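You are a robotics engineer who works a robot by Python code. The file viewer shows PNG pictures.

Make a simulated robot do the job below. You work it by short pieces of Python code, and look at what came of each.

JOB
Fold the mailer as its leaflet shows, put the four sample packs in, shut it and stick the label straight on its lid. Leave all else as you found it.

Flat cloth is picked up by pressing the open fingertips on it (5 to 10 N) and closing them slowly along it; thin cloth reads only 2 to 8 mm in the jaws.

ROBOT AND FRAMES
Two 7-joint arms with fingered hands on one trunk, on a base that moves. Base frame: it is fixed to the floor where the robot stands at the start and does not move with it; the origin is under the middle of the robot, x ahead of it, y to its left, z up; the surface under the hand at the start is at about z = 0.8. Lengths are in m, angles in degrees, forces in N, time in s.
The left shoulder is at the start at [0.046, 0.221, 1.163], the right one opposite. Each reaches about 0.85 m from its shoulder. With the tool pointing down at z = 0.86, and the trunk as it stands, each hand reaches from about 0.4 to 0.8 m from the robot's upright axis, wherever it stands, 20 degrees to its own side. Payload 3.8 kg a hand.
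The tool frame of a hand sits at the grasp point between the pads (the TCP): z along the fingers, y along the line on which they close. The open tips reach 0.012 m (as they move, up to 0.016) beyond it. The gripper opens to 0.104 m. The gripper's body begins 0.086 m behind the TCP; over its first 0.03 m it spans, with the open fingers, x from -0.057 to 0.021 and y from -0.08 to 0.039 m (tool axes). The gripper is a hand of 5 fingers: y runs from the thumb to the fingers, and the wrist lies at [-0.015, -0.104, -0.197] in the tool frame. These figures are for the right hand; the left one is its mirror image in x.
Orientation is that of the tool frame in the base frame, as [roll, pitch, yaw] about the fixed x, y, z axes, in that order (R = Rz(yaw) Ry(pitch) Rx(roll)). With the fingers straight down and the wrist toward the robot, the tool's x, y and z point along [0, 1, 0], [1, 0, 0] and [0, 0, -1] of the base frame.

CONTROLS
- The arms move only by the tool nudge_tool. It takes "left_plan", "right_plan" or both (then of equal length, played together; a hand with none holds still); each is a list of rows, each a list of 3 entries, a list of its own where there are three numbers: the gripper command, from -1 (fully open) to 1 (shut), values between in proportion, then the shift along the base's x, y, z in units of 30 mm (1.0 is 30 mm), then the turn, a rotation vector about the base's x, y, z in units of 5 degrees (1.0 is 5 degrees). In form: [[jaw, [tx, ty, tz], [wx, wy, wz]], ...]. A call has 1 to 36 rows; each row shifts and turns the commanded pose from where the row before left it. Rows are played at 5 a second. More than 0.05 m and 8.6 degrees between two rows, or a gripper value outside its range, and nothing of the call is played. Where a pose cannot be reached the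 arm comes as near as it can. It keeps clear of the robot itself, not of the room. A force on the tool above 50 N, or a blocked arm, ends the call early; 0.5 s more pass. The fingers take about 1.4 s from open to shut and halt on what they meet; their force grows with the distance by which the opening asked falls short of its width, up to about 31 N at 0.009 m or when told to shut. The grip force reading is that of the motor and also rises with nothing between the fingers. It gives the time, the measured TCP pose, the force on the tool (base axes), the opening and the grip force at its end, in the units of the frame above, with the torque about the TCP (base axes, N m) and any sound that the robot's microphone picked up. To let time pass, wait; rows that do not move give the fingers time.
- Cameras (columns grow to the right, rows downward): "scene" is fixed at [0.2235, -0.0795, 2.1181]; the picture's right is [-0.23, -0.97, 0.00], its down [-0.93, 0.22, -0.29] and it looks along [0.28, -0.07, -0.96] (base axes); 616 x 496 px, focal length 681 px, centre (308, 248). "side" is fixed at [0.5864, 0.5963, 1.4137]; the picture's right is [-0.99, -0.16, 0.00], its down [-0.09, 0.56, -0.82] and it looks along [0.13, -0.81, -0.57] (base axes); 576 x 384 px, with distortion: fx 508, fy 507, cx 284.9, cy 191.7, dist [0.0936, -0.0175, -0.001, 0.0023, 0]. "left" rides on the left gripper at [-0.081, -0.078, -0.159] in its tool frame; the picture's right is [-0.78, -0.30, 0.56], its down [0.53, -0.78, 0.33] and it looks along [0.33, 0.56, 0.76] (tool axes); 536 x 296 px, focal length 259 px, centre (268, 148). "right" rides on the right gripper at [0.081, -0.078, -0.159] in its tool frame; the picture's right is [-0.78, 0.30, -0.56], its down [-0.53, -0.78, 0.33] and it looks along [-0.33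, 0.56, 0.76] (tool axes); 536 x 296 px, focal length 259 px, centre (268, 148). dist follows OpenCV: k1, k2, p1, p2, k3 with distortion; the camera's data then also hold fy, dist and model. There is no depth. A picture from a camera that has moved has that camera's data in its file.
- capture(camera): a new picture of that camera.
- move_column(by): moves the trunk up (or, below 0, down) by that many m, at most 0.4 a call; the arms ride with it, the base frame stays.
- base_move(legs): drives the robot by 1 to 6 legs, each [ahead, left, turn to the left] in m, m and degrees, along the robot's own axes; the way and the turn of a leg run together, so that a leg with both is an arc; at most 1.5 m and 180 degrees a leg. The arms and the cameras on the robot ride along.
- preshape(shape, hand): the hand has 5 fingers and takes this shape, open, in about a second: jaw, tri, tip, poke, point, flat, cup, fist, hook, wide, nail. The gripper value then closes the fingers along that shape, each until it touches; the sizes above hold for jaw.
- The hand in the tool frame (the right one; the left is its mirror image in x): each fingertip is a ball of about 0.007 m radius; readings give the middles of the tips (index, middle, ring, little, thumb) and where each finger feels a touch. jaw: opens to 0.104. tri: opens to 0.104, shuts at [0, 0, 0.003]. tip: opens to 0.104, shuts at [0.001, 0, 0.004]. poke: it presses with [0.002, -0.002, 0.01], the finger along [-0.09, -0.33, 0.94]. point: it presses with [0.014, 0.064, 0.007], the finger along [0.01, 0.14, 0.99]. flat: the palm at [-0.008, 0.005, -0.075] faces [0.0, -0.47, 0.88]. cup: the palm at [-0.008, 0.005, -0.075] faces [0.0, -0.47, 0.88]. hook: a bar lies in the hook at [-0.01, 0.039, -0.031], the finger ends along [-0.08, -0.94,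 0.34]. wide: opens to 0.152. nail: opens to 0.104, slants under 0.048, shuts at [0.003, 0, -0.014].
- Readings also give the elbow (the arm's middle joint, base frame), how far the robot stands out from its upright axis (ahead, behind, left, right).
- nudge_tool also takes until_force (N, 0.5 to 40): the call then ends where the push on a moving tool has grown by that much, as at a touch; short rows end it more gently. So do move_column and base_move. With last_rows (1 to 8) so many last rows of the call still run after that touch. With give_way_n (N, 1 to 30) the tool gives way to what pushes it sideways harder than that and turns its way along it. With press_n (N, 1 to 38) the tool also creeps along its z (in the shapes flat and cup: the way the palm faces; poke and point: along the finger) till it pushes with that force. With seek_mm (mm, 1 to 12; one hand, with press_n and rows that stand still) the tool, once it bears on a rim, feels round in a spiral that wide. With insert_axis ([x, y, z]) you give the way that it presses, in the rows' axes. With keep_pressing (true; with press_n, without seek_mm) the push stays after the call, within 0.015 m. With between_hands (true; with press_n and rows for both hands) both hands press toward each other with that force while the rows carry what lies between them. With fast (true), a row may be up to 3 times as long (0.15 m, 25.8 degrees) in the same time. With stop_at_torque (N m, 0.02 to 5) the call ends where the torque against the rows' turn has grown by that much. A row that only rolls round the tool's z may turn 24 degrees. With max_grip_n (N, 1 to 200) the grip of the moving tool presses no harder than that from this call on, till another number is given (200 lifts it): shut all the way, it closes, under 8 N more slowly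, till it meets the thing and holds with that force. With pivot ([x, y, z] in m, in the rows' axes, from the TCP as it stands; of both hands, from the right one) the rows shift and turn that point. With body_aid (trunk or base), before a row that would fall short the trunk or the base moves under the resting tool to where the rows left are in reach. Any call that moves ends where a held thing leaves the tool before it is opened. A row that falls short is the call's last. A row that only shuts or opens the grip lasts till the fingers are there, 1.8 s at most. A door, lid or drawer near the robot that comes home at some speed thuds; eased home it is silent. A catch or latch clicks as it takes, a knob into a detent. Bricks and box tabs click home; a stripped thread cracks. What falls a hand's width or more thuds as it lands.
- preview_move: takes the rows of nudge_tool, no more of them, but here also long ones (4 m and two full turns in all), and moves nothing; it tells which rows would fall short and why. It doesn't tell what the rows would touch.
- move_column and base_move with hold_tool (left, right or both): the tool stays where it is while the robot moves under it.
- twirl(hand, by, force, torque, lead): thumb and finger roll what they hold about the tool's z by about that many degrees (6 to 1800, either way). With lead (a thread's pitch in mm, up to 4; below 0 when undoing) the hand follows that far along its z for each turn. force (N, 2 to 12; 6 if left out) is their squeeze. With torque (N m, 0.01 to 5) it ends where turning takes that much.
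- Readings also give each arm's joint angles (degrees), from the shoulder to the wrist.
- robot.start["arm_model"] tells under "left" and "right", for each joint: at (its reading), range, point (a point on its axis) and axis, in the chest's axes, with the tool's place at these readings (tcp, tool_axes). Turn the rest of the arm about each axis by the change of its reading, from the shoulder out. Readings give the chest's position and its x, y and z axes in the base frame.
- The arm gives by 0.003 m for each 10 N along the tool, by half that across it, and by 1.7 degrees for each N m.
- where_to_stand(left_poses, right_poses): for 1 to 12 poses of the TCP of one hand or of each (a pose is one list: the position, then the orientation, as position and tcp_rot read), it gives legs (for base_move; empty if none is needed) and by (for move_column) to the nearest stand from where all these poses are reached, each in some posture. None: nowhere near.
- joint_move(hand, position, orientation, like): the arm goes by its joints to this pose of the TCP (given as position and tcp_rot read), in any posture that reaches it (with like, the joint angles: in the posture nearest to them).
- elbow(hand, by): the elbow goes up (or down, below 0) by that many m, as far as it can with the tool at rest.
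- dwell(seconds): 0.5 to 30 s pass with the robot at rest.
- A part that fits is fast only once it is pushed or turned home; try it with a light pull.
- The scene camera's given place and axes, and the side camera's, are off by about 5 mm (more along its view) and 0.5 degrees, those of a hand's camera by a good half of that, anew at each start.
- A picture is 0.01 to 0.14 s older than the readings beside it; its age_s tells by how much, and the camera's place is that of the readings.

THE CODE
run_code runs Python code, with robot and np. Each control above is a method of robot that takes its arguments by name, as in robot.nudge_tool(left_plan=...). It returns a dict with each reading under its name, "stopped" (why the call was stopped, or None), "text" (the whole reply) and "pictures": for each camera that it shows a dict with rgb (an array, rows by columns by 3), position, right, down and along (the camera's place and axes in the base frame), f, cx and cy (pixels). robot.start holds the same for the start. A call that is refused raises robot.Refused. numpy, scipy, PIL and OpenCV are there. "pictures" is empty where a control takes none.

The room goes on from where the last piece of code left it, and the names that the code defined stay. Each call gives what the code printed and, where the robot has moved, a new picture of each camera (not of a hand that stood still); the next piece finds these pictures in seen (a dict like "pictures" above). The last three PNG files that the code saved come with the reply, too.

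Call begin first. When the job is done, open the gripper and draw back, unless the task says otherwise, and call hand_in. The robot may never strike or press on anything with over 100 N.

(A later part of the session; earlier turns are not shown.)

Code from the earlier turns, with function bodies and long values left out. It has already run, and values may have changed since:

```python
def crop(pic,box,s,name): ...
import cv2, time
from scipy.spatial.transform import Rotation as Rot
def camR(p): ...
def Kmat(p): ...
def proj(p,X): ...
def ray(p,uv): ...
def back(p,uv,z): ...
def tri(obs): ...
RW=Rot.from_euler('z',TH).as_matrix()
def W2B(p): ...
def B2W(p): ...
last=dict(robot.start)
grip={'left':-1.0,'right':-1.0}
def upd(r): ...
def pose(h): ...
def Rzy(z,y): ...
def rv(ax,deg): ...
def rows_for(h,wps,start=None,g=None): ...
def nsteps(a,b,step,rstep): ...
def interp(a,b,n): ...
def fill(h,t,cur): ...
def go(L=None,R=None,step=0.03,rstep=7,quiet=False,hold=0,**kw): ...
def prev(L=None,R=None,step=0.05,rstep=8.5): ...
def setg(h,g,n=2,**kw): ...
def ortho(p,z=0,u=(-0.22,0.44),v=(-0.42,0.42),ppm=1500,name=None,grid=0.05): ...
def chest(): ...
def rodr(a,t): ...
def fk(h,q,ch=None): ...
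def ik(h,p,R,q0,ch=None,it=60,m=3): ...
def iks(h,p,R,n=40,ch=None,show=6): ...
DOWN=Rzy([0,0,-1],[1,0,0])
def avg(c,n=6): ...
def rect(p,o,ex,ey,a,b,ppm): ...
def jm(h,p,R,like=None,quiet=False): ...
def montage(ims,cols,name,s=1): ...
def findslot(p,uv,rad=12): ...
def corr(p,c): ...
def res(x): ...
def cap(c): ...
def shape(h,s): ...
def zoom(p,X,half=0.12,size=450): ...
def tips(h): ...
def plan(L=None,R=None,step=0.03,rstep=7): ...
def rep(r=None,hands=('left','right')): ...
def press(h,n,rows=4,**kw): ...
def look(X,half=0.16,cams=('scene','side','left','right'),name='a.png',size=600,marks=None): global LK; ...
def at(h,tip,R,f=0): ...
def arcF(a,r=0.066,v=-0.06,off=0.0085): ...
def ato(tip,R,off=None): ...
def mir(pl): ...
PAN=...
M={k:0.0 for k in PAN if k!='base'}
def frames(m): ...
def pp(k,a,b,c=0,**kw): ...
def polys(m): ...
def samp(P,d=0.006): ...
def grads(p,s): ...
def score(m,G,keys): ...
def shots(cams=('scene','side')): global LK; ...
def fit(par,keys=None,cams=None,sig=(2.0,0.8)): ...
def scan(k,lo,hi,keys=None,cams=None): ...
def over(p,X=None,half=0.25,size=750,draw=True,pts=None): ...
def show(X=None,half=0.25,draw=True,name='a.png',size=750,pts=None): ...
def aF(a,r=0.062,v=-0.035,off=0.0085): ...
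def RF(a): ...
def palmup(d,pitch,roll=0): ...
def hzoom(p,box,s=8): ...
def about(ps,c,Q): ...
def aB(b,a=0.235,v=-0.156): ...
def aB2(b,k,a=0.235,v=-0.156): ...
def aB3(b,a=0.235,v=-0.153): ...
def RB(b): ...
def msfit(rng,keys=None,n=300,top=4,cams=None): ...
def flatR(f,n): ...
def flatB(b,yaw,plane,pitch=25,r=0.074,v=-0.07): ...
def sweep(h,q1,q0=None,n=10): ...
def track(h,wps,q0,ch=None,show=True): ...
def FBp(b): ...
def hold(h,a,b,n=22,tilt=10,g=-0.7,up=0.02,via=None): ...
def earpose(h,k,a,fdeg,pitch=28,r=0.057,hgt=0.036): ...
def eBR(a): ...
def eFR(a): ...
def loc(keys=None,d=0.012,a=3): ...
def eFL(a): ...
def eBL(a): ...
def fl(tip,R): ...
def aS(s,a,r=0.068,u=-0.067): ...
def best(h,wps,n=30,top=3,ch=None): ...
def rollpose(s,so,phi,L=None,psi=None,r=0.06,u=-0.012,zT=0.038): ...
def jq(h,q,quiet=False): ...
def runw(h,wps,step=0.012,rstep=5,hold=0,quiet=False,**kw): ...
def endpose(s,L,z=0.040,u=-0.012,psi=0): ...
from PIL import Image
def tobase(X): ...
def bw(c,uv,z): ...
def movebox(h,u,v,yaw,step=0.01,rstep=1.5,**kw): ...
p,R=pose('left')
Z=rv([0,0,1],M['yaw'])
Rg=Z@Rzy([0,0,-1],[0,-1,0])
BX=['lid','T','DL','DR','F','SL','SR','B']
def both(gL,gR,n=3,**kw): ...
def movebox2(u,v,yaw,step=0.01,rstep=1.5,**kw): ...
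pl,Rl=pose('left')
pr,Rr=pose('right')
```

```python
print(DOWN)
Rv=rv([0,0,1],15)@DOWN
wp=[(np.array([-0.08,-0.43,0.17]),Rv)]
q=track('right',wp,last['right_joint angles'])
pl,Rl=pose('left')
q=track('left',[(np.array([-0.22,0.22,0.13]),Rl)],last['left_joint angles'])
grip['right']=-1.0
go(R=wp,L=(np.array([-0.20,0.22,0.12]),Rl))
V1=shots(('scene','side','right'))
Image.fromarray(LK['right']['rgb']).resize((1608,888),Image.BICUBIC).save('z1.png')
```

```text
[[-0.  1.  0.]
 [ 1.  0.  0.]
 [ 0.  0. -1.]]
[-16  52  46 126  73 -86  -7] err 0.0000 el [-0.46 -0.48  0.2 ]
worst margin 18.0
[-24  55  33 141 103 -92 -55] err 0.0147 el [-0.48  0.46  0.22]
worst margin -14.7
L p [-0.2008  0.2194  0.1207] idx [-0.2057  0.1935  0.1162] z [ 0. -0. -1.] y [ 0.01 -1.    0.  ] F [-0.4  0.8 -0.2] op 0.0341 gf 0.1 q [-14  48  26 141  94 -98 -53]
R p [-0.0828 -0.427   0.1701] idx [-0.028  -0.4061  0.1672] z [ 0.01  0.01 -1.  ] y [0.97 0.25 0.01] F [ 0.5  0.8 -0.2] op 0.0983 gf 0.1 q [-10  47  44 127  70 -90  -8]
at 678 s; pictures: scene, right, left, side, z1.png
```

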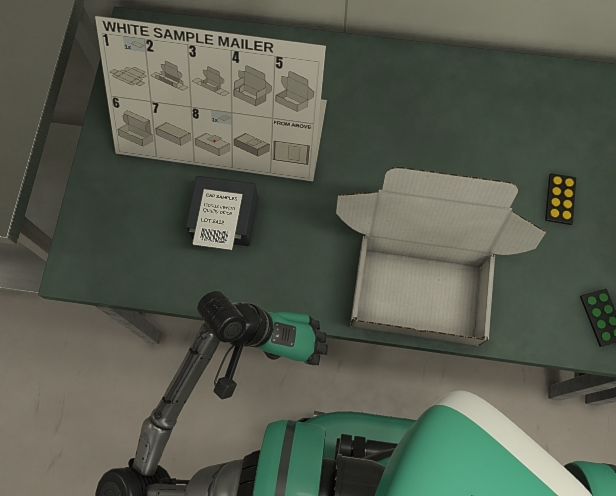

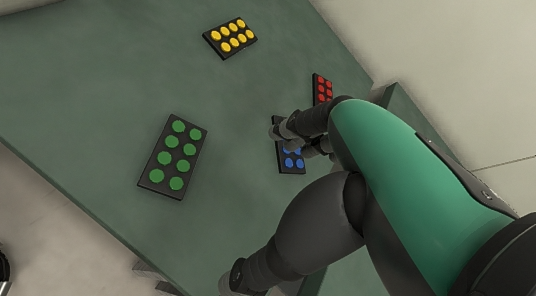

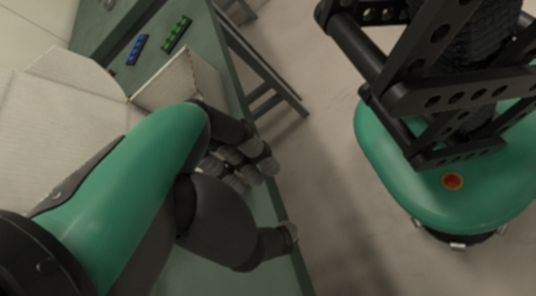

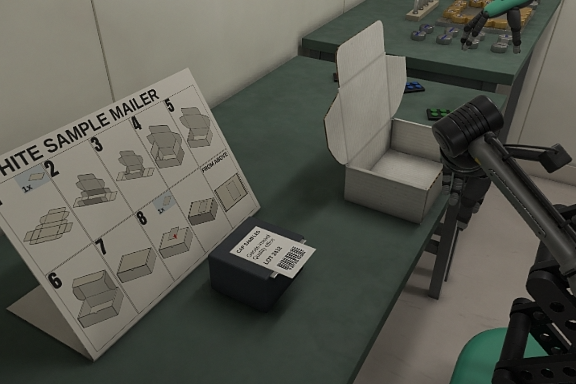

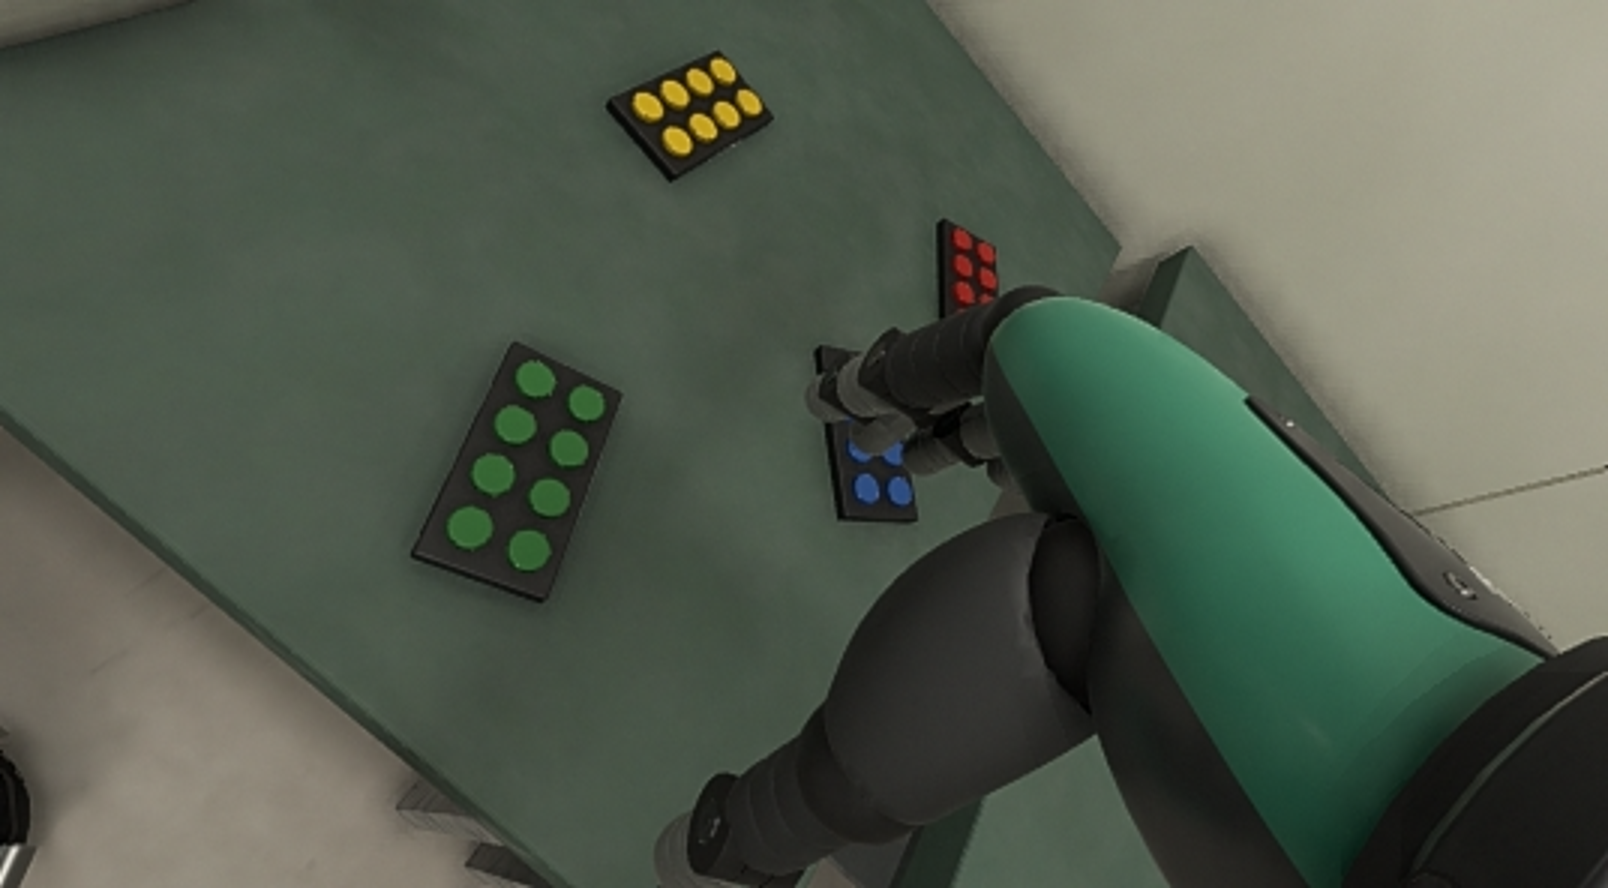

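```python
wp=[(np.array([0.07,-0.60,0.14]),rv([0,0,1],-5)@DOWN)]
q=track('right',wp,last['right_joint angles'])
go(R=wp)
V2=shots(('scene','side','right'))
Image.fromarray(LK['right']['rgb']).resize((1608,888),Image.BICUBIC).save('z1.png')
```

```text
[ 32  66  -3  74  68 -68  -9] err 0.0000 el [-0.34 -0.5   0.27]
worst margin 22.7
R p [ 0.0705 -0.6015  0.1394] idx [ 0.1291 -0.6004  0.1353] z [-0.01 -0.   -1.  ] y [ 1.   -0.09 -0.01] F [-0.1 -0.8  0.1] op 0.0983 gf 0.0 q [ 33  64  -1  73  64 -71 -11]
at 680 s; pictures: scene, right, side, z1.png
```

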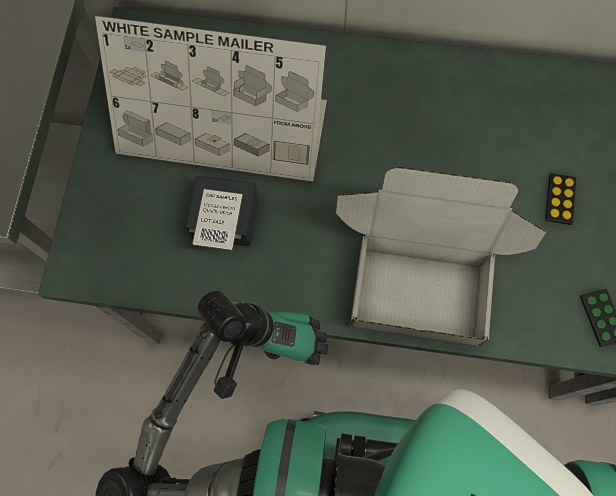

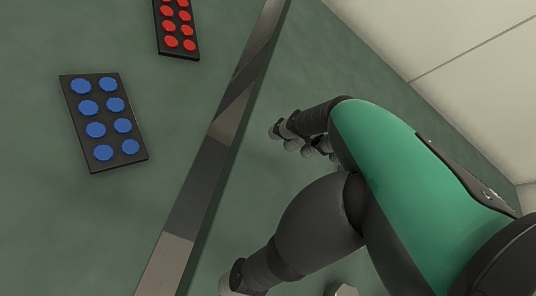

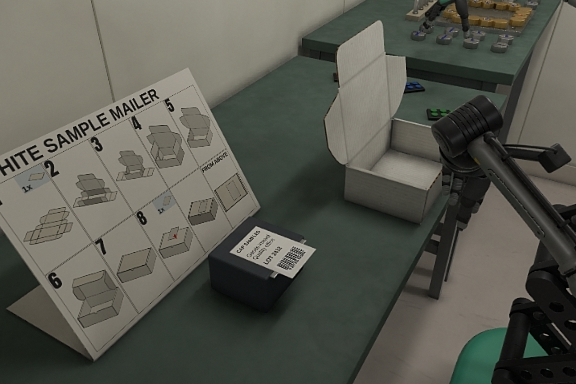

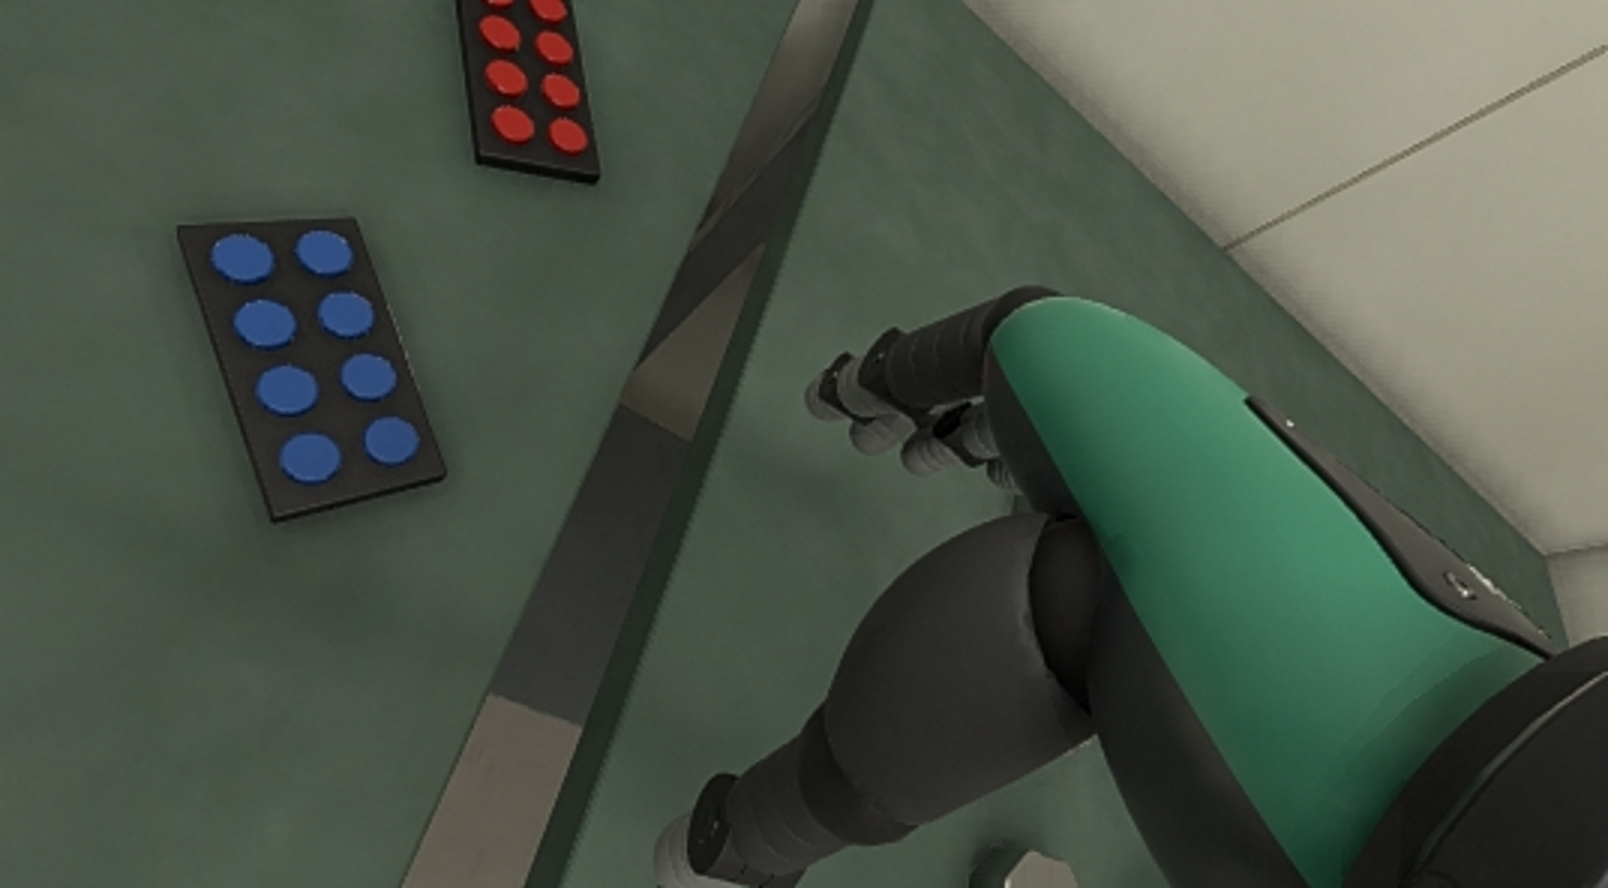

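```python
a,b=V1['right'],V2['right']
def T2(o): 
    X,e=tri([(c,np.array(uv,float)) for c,uv in o]); return np.round(B2W(X),4),e
print('blue cap',T2([(a,(866/3,487/3)),(b,(310/3,456/3))]),T2([(a,(899/3,490/3)),(b,(391/3,439/3))]))
print('blue corner',T2([(a,(917/3,516/3)),(b,(446/3,473/3))]))
print('red cap',T2([(a,(963/3,265/3)),(b,(499/3,32/3))]),T2([(a,(965/3,292/3)),(b,(506/3,77/3))]))
def caps(c,col):
    im=c['rgb'].astype(float); r,g,bl=im[...,0],im[...,1],im[...,2]
    m={'red':(r>1.8*g)&(r>80),'yellow':(r>2.2*bl)&(g>1.8*bl)&(r>110),'blue':(bl>1.5*r)&(bl>80),'green':(g>1.55*r)&(g>1.45*bl)&(g>70)}[col]
    n,lab,st,ce=cv2.connectedComponentsWithStats(m.astype(np.uint8),connectivity=4)
    return [ce[i]+0.5 for i in range(1,n) if 12<st[i,4]<900]
for col in ('green','yellow','blue','red'):
    for nm,c in (('sc',V1['scene']),('v1',a),('v2',b)):
        P=caps(c,col)
        if P: print(col,nm,len(P),np.round([bw(c,p,0.012)[:2] for p in P],3).tolist())
montage([ortho(a,0.009,(-0.12,0.35),(-0.64,-0.2),1600),ortho(b,0.009,(-0.12,0.35),(-0.64,-0.2),1600)],2,'a.png')
```

```text
blue cap (array([ 0.0958, -0.4872,  0.0109]), [array([0. , 0.1]), array([-0.1, -0.2])]) (array([ 0.1129, -0.505 ,  0.0102]), [array([0. , 0.1]), array([-0.1, -0.2])])
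blue corner (array([ 0.1122, -0.5254,  0.0062]), [array([0.1, 0.6]), array([-0.4, -0.9])])
red cap (array([ 0.3065, -0.455 ,  0.011 ]), [array([ 0., -0.]), array([-0. ,  0.1])]) (array([ 0.2854, -0.4678,  0.0118]), [array([-0.,  0.]), array([-0. , -0.1])])
green sc 7 [[0.009, -0.357], [-0.001, -0.334], [-0.014, -0.366], [-0.023, -0.344], [-0.036, -0.375], [-0.045, -0.353], [-0.068, -0.362]]
green v1 8 [[-0.001, -0.331], [0.008, -0.354], [-0.023, -0.341], [-0.014, -0.363], [-0.045, -0.35], [-0.036, -0.372], [-0.068, -0.359], [-0.058, -0.382]]
yellow sc 8 [[0.244, -0.261], [0.243, -0.285], [0.221, -0.26], [0.219, -0.284], [0.196, -0.259], [0.195, -0.283], [0.172, -0.257], [0.171, -0.282]]
yellow v1 8 [[0.244, -0.257], [0.22, -0.256], [0.196, -0.255], [0.243, -0.282], [0.172, -0.254], [0.219, -0.281], [0.195, -0.279], [0.171, -0.278]]
blue sc 10 [[-0.112, 0.233], [-0.119, 0.264], [-0.158, 0.218], [-0.395, 0.243], [-0.349, 0.194], [-0.363, 0.197], [-0.39, 0.188], [-0.38, 0.18], [-0.332, -0.357], [-0.404, 0.153]]
blue v1 6 [[0.353, -0.678], [0.128, -0.49], [0.108, -0.472], [0.095, -0.488], [0.356, -0.796], [0.111, -0.505]]
blue v2 9 [[0.164, -0.455], [0.147, -0.438], [0.146, -0.472], [0.13, -0.455], [0.129, -0.489], [0.112, -0.471], [0.112, -0.505], [0.36, -0.925], [0.095, -0.488]]
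red v1 5 [[0.325, -0.443], [0.338, -0.464], [0.304, -0.455], [0.317, -0.475], [0.284, -0.468]]
red v2 8 [[0.322, -0.449], [0.338, -0.466], [0.306, -0.456], [0.318, -0.476], [0.285, -0.468], [0.298, -0.489], [0.265, -0.481], [0.277, -0.501]]
at 680 s; pictures: a.png
```

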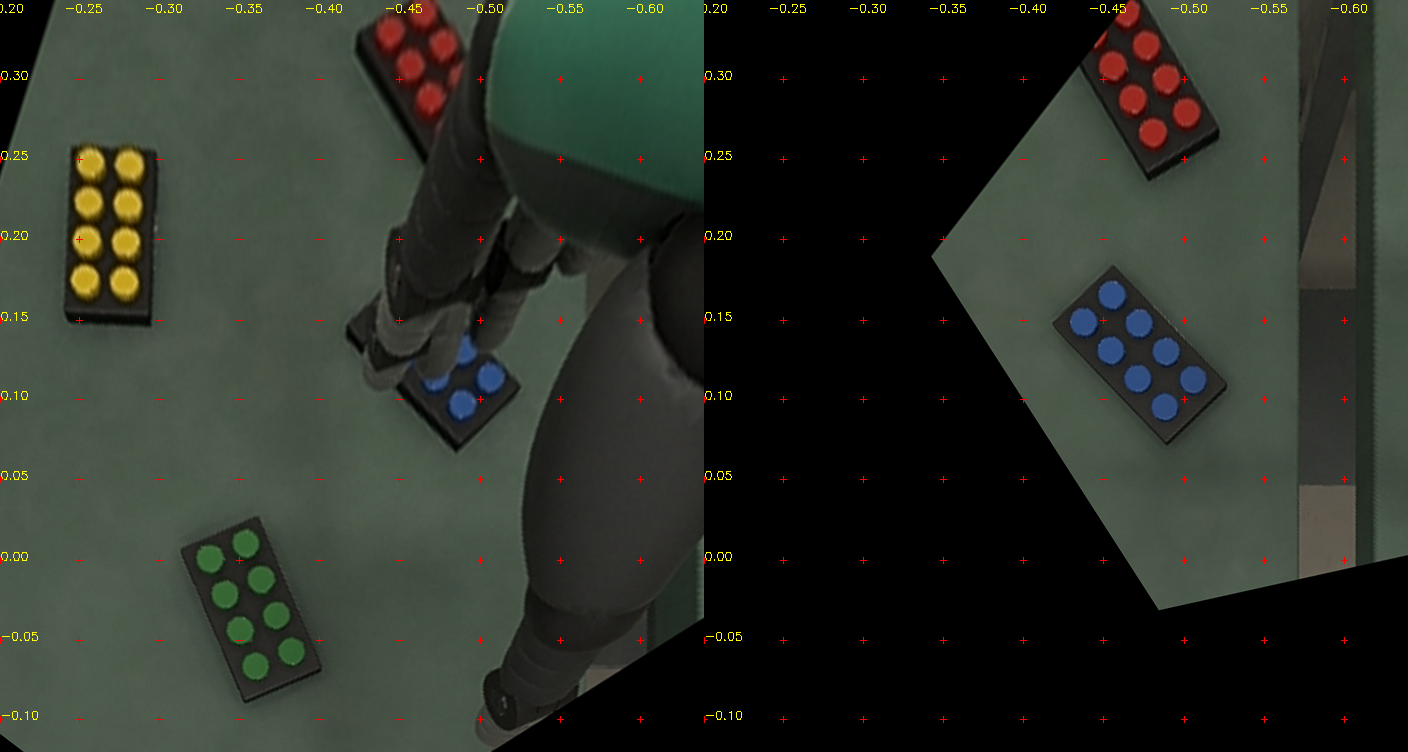

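```python
PK={'green':(-0.0296,-0.3565,22.7),'yellow':(0.2075,-0.269,-2.6),'blue':(0.1294,-0.4716,43.9),'red':(0.3015,-0.4726,31.6)}
def gpose(P,s=1,z=0.012,off=0.006):
    R=rv([0,0,1],P[2])@Rzy([0,0,-1],[0,s,0]); return (np.array([P[0],P[1],z])+R[:,0]*off,R)
def bp(p,R): return [float(x) for x in W2B(p)]+[float(x) for x in Rot.from_matrix(RW@R).as_euler('xyz',degrees=True)]
for k,P in PK.items():
    for s in (1,-1):
        print(k,s,end=' '); o=iks('right',*gpose(P,s),n=20,show=2)
        try:
            w=robot.where_to_stand(right_poses=[bp(*gpose(P,s)),bp(*gpose(P,s,0.08))]); print('   ',w['text'].replace('\n',' | ')[:200])
        except Exception as e: print(e)
```

```text
green 1 28 [  58   67  -63   82  113  -86 -105] elbow [-0.3  -0.49  0.28] wrist [ 0.02 -0.45  0.21]
13 [106  -9 128  82  76  93   2] elbow [-0.12 -0.21  0.39] wrist [ 0.02 -0.45  0.21]
    legs: [] | by: -0.1
green -1 16 [ 10  -2   6 118 -35 -98  49] elbow [-0.37 -0.23  0.07] wrist [-0.08 -0.26  0.21]
7 [  18   48  -25  118   12 -108   95] elbow [-0.35 -0.44  0.16] wrist [-0.08 -0.26  0.21]
    legs: [] | by: 0.0
yellow 1 no ik
    legs: [[0.15, 0.0, 0.0]] | by: -0.1
yellow -1 no ik
    legs: [[0.15, 0.0, 0.0]] | by: 0.0
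blue 1 no ik
    legs: [[0.15, -0.075, 0.0]] | by: -0.1
blue -1 38 [ 37  40 -17  79  14 -77  53] elbow [-0.28 -0.42  0.17] wrist [ 0.05 -0.4   0.21]
25 [ 40   2  26  79 -24 -74  18] elbow [-0.24 -0.26  0.13] wrist [ 0.05 -0.4   0.21]
    legs: [] | by: -0.1
red 1 no ik
    legs: [[0.15, -0.225, 0.0], [0.0, 0.0, 30.0]] | by: -0.1
red -1 no ik
    legs: [[0.15, 0.0, 0.0]] | by: -0.1
at 680 s; pictures: scene, side
```

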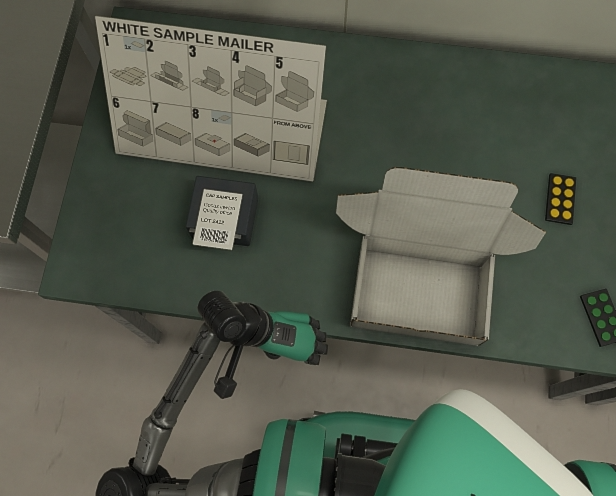

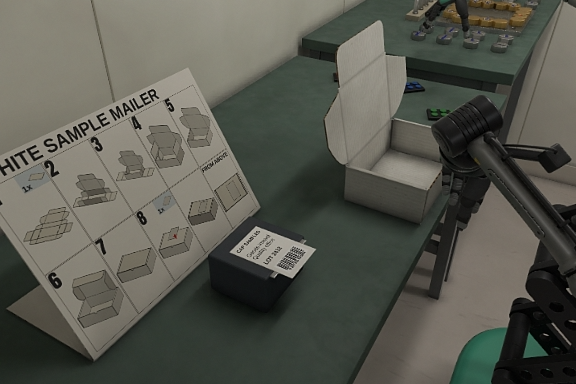

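```python
G=gpose(PK['green']); Gu=(G[0]+[0,0,0.045],G[1])
wp=[(np.array([-0.03,-0.40,0.12]),rv([0,0,1],50)@DOWN),Gu]
q=track('right',wp+[G],last['right_joint angles'])
grip['right']=-0.5
go(R=wp,hold=2,until_force=8)
shots(('scene','right'))
def packpts(P,z=0.008):
    R=rv([0,0,1],P[2]); return [np.array([P[0],P[1],z])+R@np.array([a*0.0505,b*0.0265,0]) for a,b in ((1,1),(1,-1),(-1,-1),(-1,1))]
Image.fromarray(over(LK['right'],None,size=1300,draw=False,pts=packpts(PK['green'])+[t*[1,1,0] for t in tips('right')])).save('z1.png')
```

```text
[  2  60  19 107  89 -82 -42] err 0.0000 el [-0.4  -0.49  0.22]
[  38   58  -25   86   99 -103  -97] err 0.0001 el [-0.31 -0.48  0.23]
[  37   58  -31   82   98  -98 -101] err 0.0000 el [-0.31 -0.47  0.23]
worst margin 11.9
R p [-0.0346 -0.3596  0.0582] idx [-0.0583 -0.3198  0.0552] z [-0.  0. -1.] y [-0.39  0.92  0.  ] Fm [-0.3  0.  -0.5] op 0.0785 gf 0.0 q [  38   57  -23   85   98 -105  -97]
at 693 s; pictures: scene, right, side, z1.png
```

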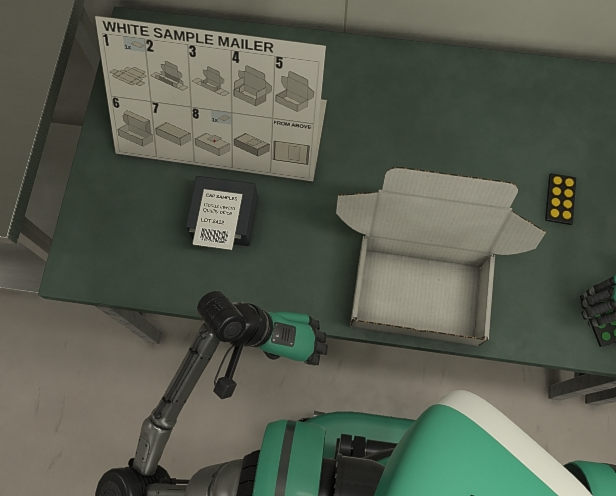

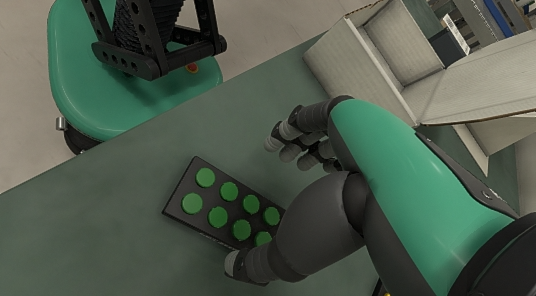

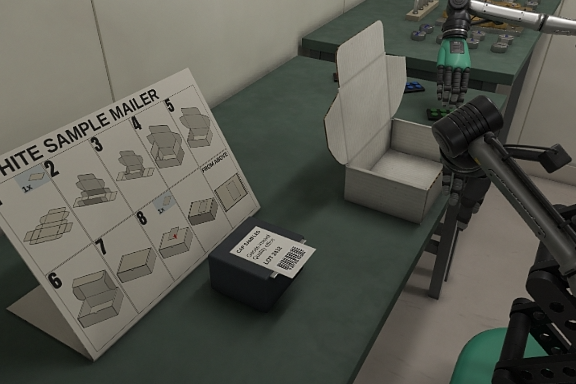

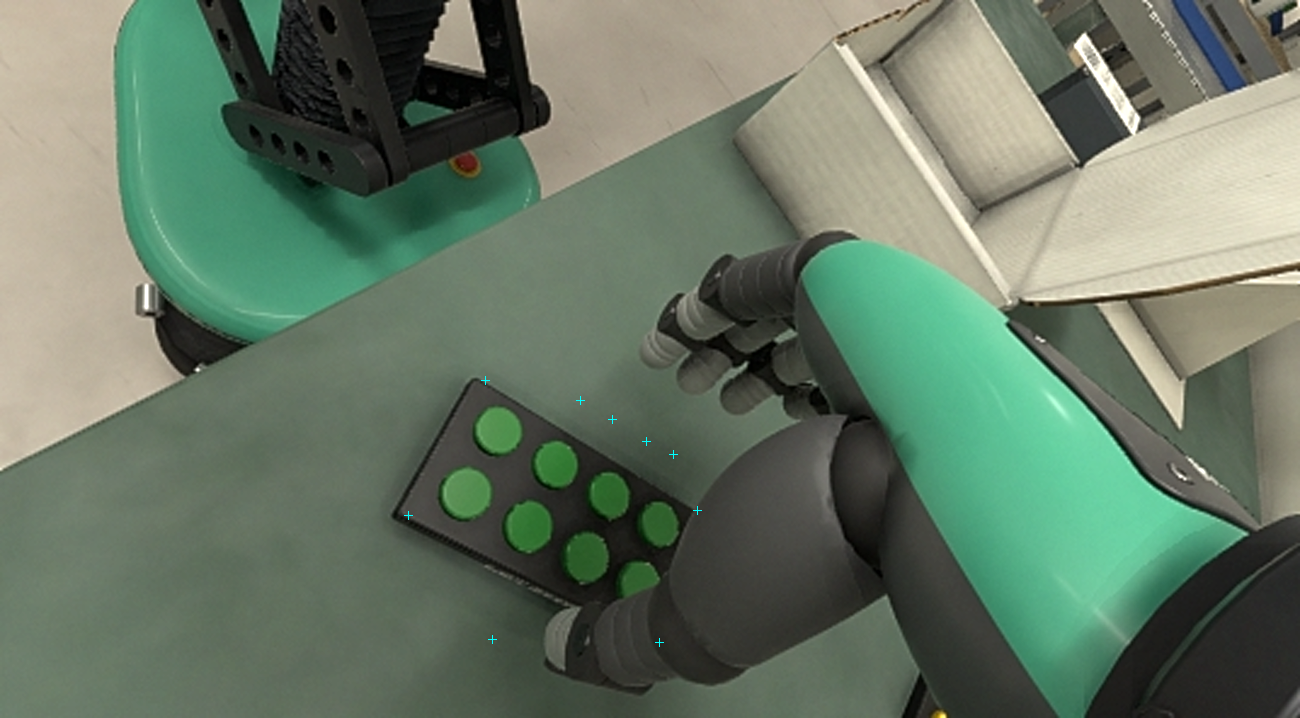

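```python
def grab(G,n=10,lift=0.03,h='right'):
    go(R=(G[0]+[0,0,0.008],G[1]),quiet=True,until_force=5)
    r=upd(robot.nudge_tool(right_plan=plan(R=(G[0]+[0,0,-0.008],G[1]),step=0.002)['right'],until_force=2.5)); print('touch',r['stopped'] is not None,pose(h)[0],r['right_contact_force'])
    setg(h,1.0,n=5,max_grip_n=n)
    p,R=pose(h); go(R=p+[0,0,lift],step=0.008,hold=2)
grab(G)
shots(('scene','right','side'))
Image.fromarray(over(LK['right'],None,size=1300,draw=False)).save('z1.png')
```

```text
touch True [-0.0355 -0.3569  0.012 ] [-0.1, -0.1, 1.3]
  > right_touch: [[0.0077, 0.0259, 0.005], [-0.0106, 0.024, 0.0042], [-0.0284, 0.023, 0.0], -, [0.0012, -0.0292, 0.0036]]
R p [-0.0355 -0.3568  0.0123] idx [-0.0518 -0.3327  0.0083] z [ 0. -0. -1.] y [-0.38  0.92 -0.  ] Fm [-0.2  0.1  1.2] op 0.0465 gf 10.0 q [  34   55  -25   82   94 -101 -101]
  > right_touch: [[0.0059, 0.0239, 0.0042], [-0.0115, 0.0241, 0.0045], [-0.0277, 0.0241, 0.0003], -, [0.0001, -0.0299, 0.003]]
R p [-0.0332 -0.3568  0.0415] idx [-0.0496 -0.3327  0.0375] z [ 0. -0. -1.] y [-0.38  0.92 -0.  ] Fm [0.3 0.1 0.1] op 0.0462 gf 9.9 q [  36   56  -23   84   96 -103  -98]
at 701 s; pictures: scene, right, side, z1.png
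```

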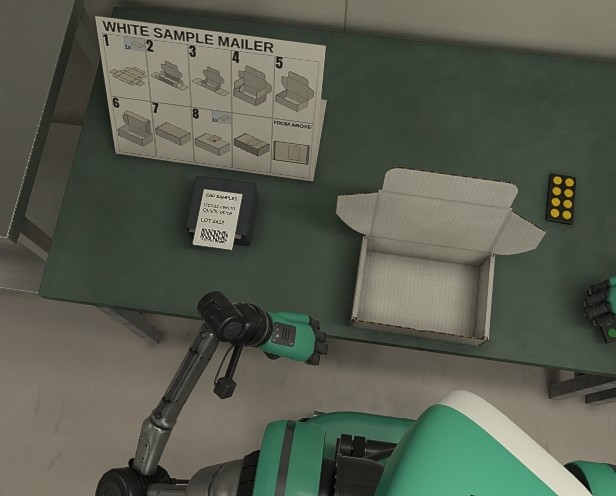

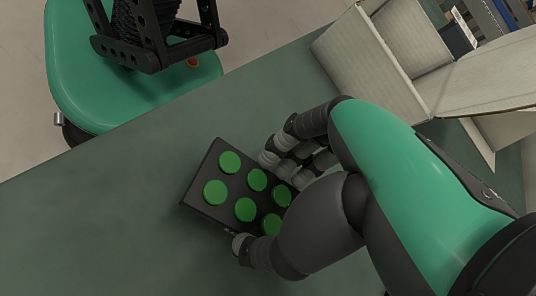

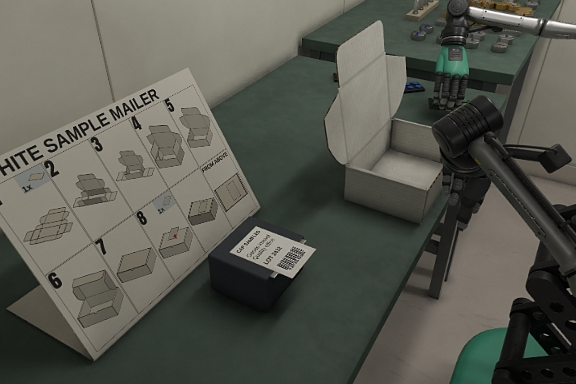

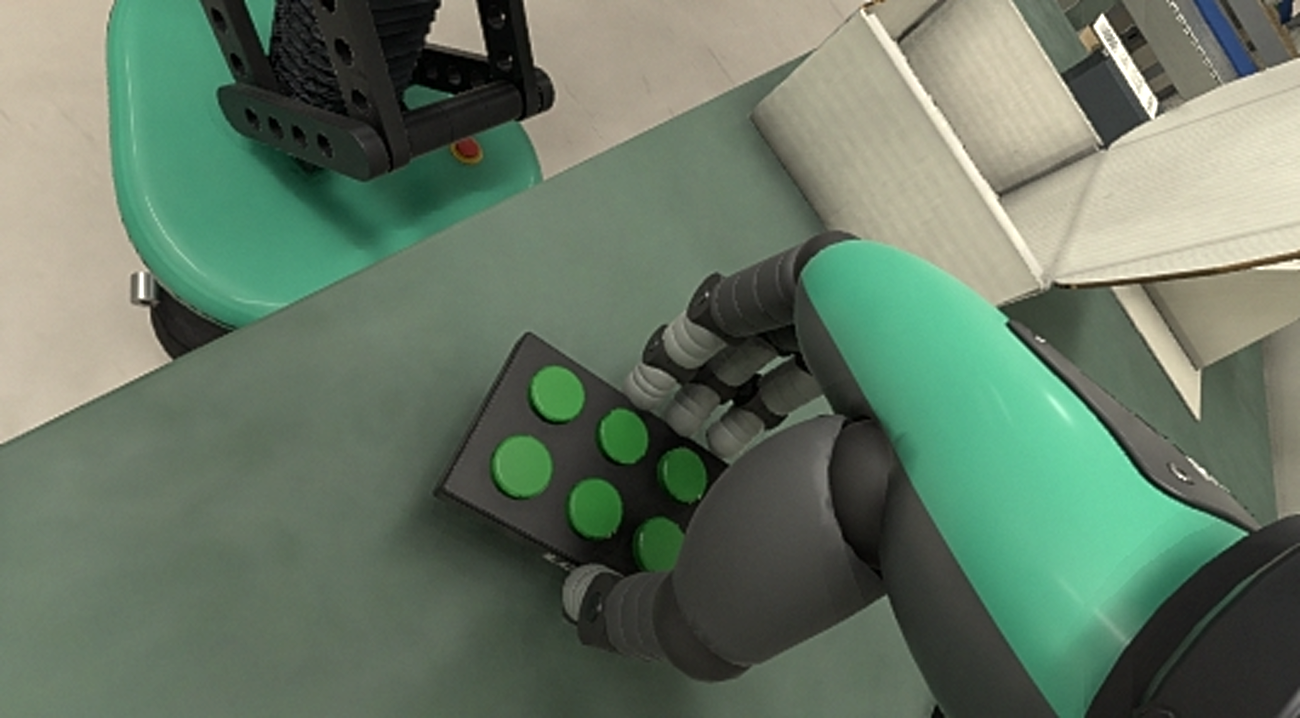

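```python
def place(a,b,zf,via,g=-0.25):
    Z=rv([0,0,1],M['yaw']); R=Z@Rzy([0,0,-1],[0,1,0]); t=pp('base',a-0.006,b+0.003,0); t[2]=zf+0.012
    up=t.copy(); up[2]=0.125
    r=go(R=via+[(up,R)],quiet=True,until_force=8,step=0.03)
    if r['stopped']: return
    r=go(R=(t+[0,0,0.008],R),quiet=True,until_force=4,step=0.02)
    if r['stopped']: return
    r=upd(robot.nudge_tool(right_plan=plan(R=(t+[0,0,-0.006],R),step=0.002)['right'],until_force=2.0)); print('touch',r['stopped'],pose('right')[0],r['right_contact_force'])
    setg('right',g,n=3)
    p,R=pose('right'); go(R=[p+[0,0,0.02],up],step=0.015,quiet=True)
p,R=pose('right'); Rb=Rzy([0,0,-1],[0,1,0])
place(0.010,0.042,0.003,[(p+[-0.015,0,0.085],R),(np.array([-0.055,-0.20,0.125]),Rb)])
shots(('scene','right','side')); show()
```

```text
touch stopped in row 8 (right hand): the force on the tool changed by as much as was asked; the commanded pose now lies on the row's line, as far along as the tool got [-0.0305  0.0454  0.0152] [-0.1, 0.7, 0.7]
  > right_touch: [[0.006, 0.032, 0.0051], -, -, -, [0.0014, -0.0241, 0.0037]]
R p [-0.0306  0.0455  0.0143] idx [-0.0363  0.0819  0.0105] z [ 0.  0. -1.] y [0. 1. 0.] Fm [-0.  -0.2  0.7] op 0.0547 gf 0.7 q [ 50  21 -57  96  67 -71 -35]
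at 731 s; pictures: scene, right, side, a.png
```

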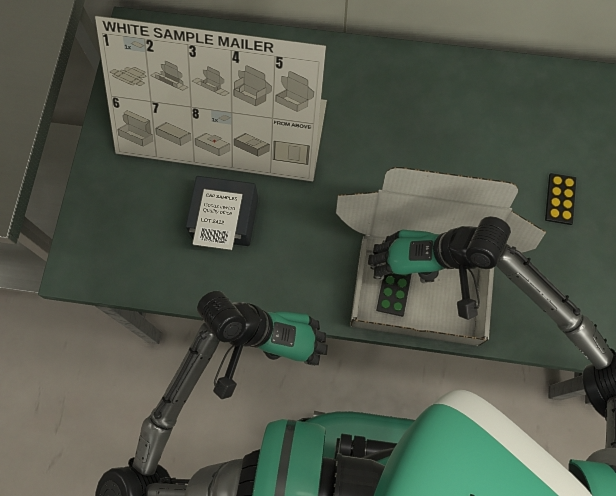

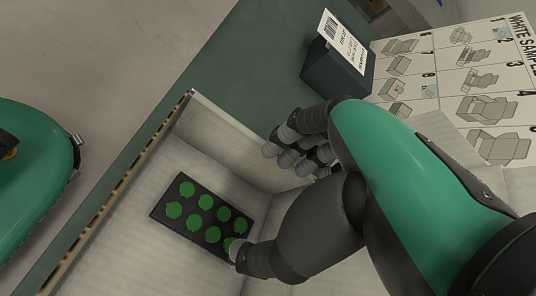

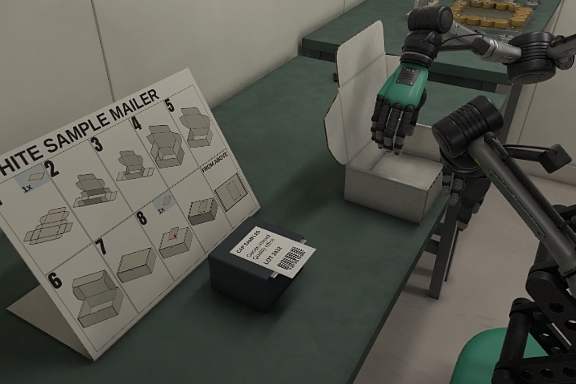

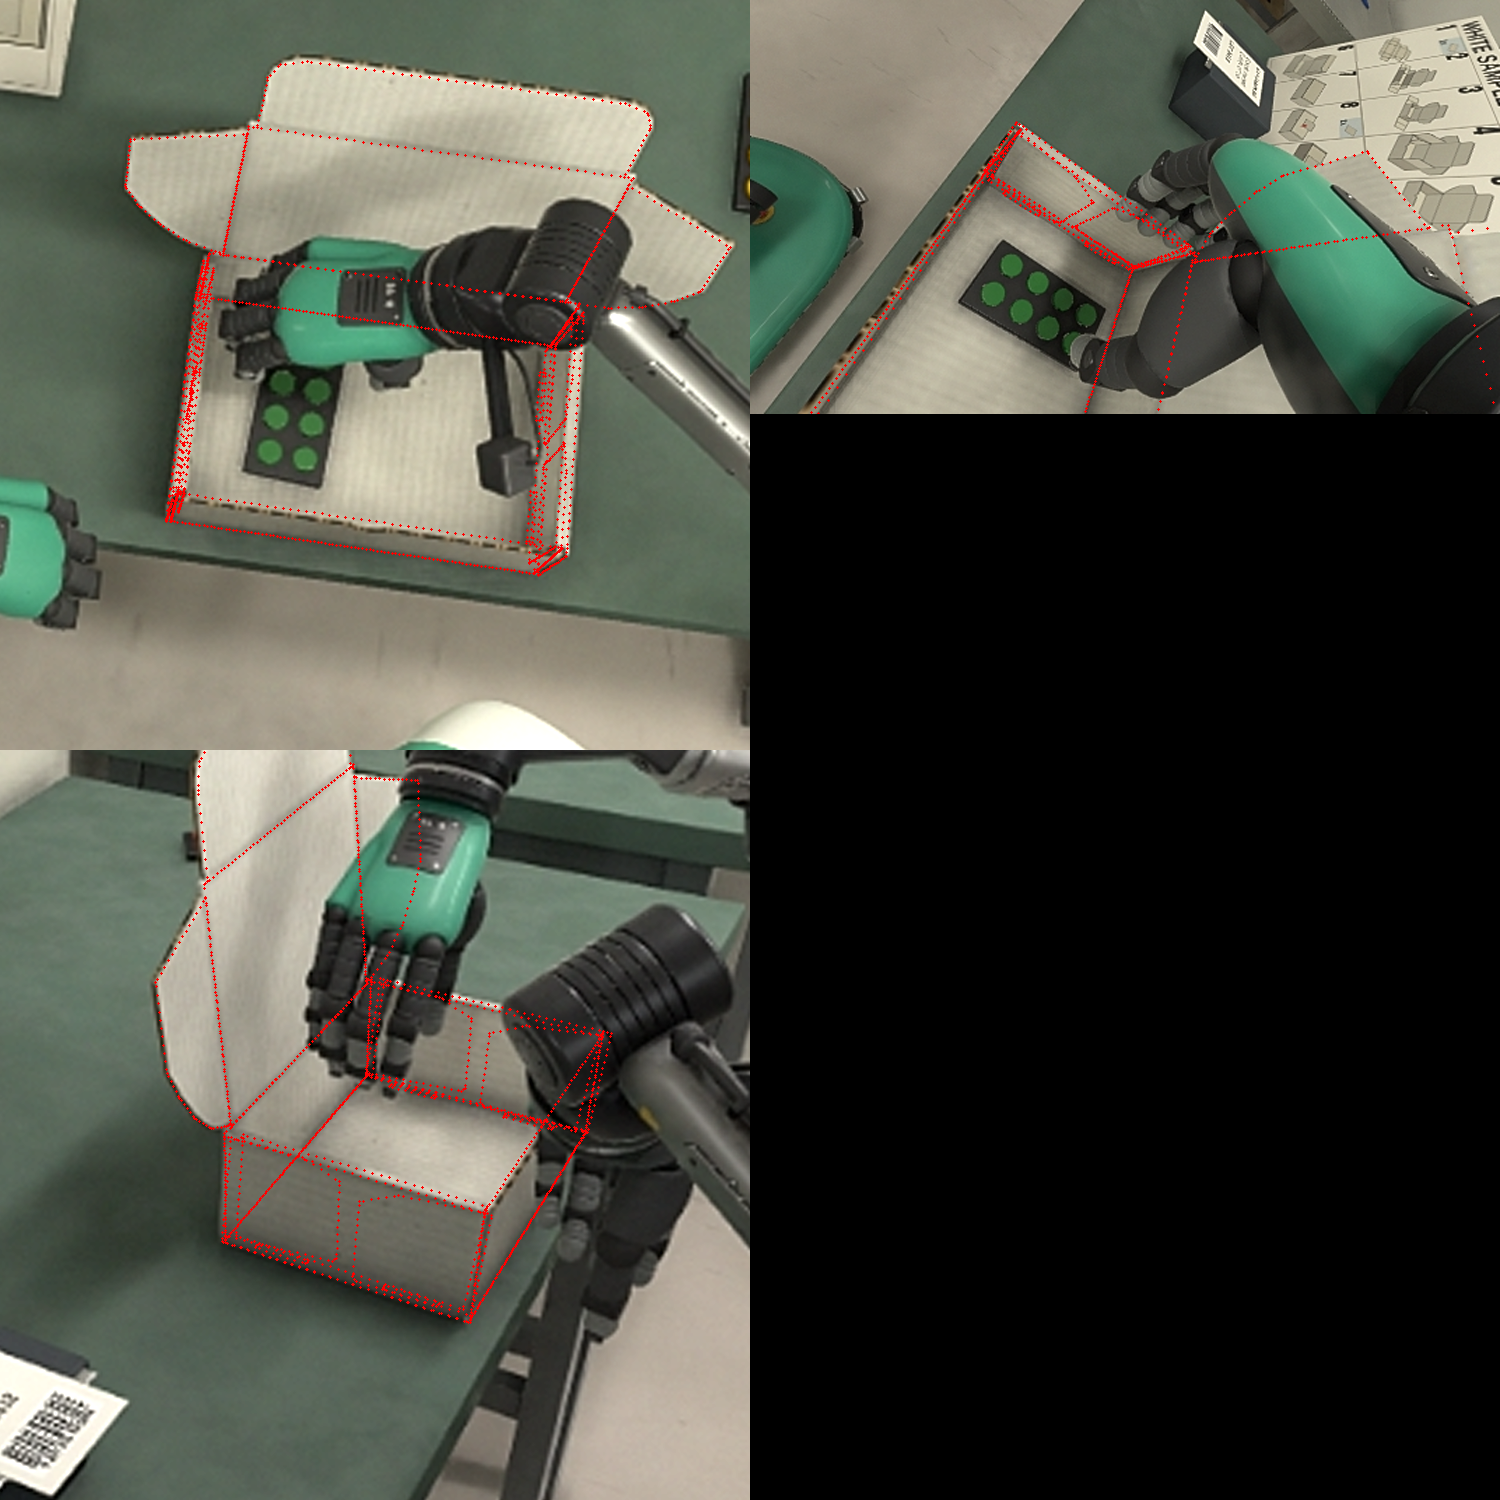

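```python
def Rh(a): return rv([0,0,1],a)@DOWN   # y heading a
pl,Rl=pose('left')
q=track('left',[(np.array([-0.20,0.42,0.20]),Rh(-20))],last['left_joint angles'])
G=gpose(PK['blue'],-1); Gu=(G[0]+[0,0,0.045],G[1])
wp=[(np.array([-0.06,-0.24,0.125]),Rh(80)),(np.array([0.0,-0.40,0.10]),Rh(20)),Gu]
q=track('right',wp+[G],last['right_joint angles'])
go(L=(np.array([-0.20,0.42,0.20]),Rh(-20)))
grip['right']=-0.5
go(R=wp,hold=2)
shots(('scene','right'))
Image.fromarray(over(LK['right'],None,size=1300,draw=False,pts=packpts(PK['blue'])+[t*[1,1,0] for t in tips('right')])).save('z1.png')
```

```text
[-41  41  79 135  93 -89 -20] err 0.0000 el [-0.57  0.42  0.22]
worst margin -3.1
[ 30  69 -20 118 100 -76 -46] err 0.0000 el [-0.35 -0.5   0.26]
[  3 109 -18 113 103 -26  -4] err 0.0001 el [-0.38 -0.51  0.44]
[-53 134  23  82  74 -43  93] err 0.0003 el [-0.22 -0.44  0.44]
[-60 136  23  78  71 -39  98] err 0.0000 el [-0.2  -0.43  0.42]
worst margin 5.8
L p [-0.1993  0.42    0.1999] idx [-0.1766  0.4065  0.1954] z [ 0. -0. -1.] y [ 0.94 -0.34  0.  ] F [ 0.2 -0.2 -0.7] op 0.0341 gf 0.0 q [-27  38  73 135  88 -99 -20]
R p [ 0.135  -0.4677  0.0586] idx [ 0.1715 -0.4969  0.0542] z [-0.  0. -1.] y [ 0.69 -0.72 -0.  ] Fm [ 0.6  0.  -0.4] op 0.0749 gf 0.1 q [-54 133  25  82  73 -44  92]
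at 740 s; pictures: scene, right, left, side, z1.png
```

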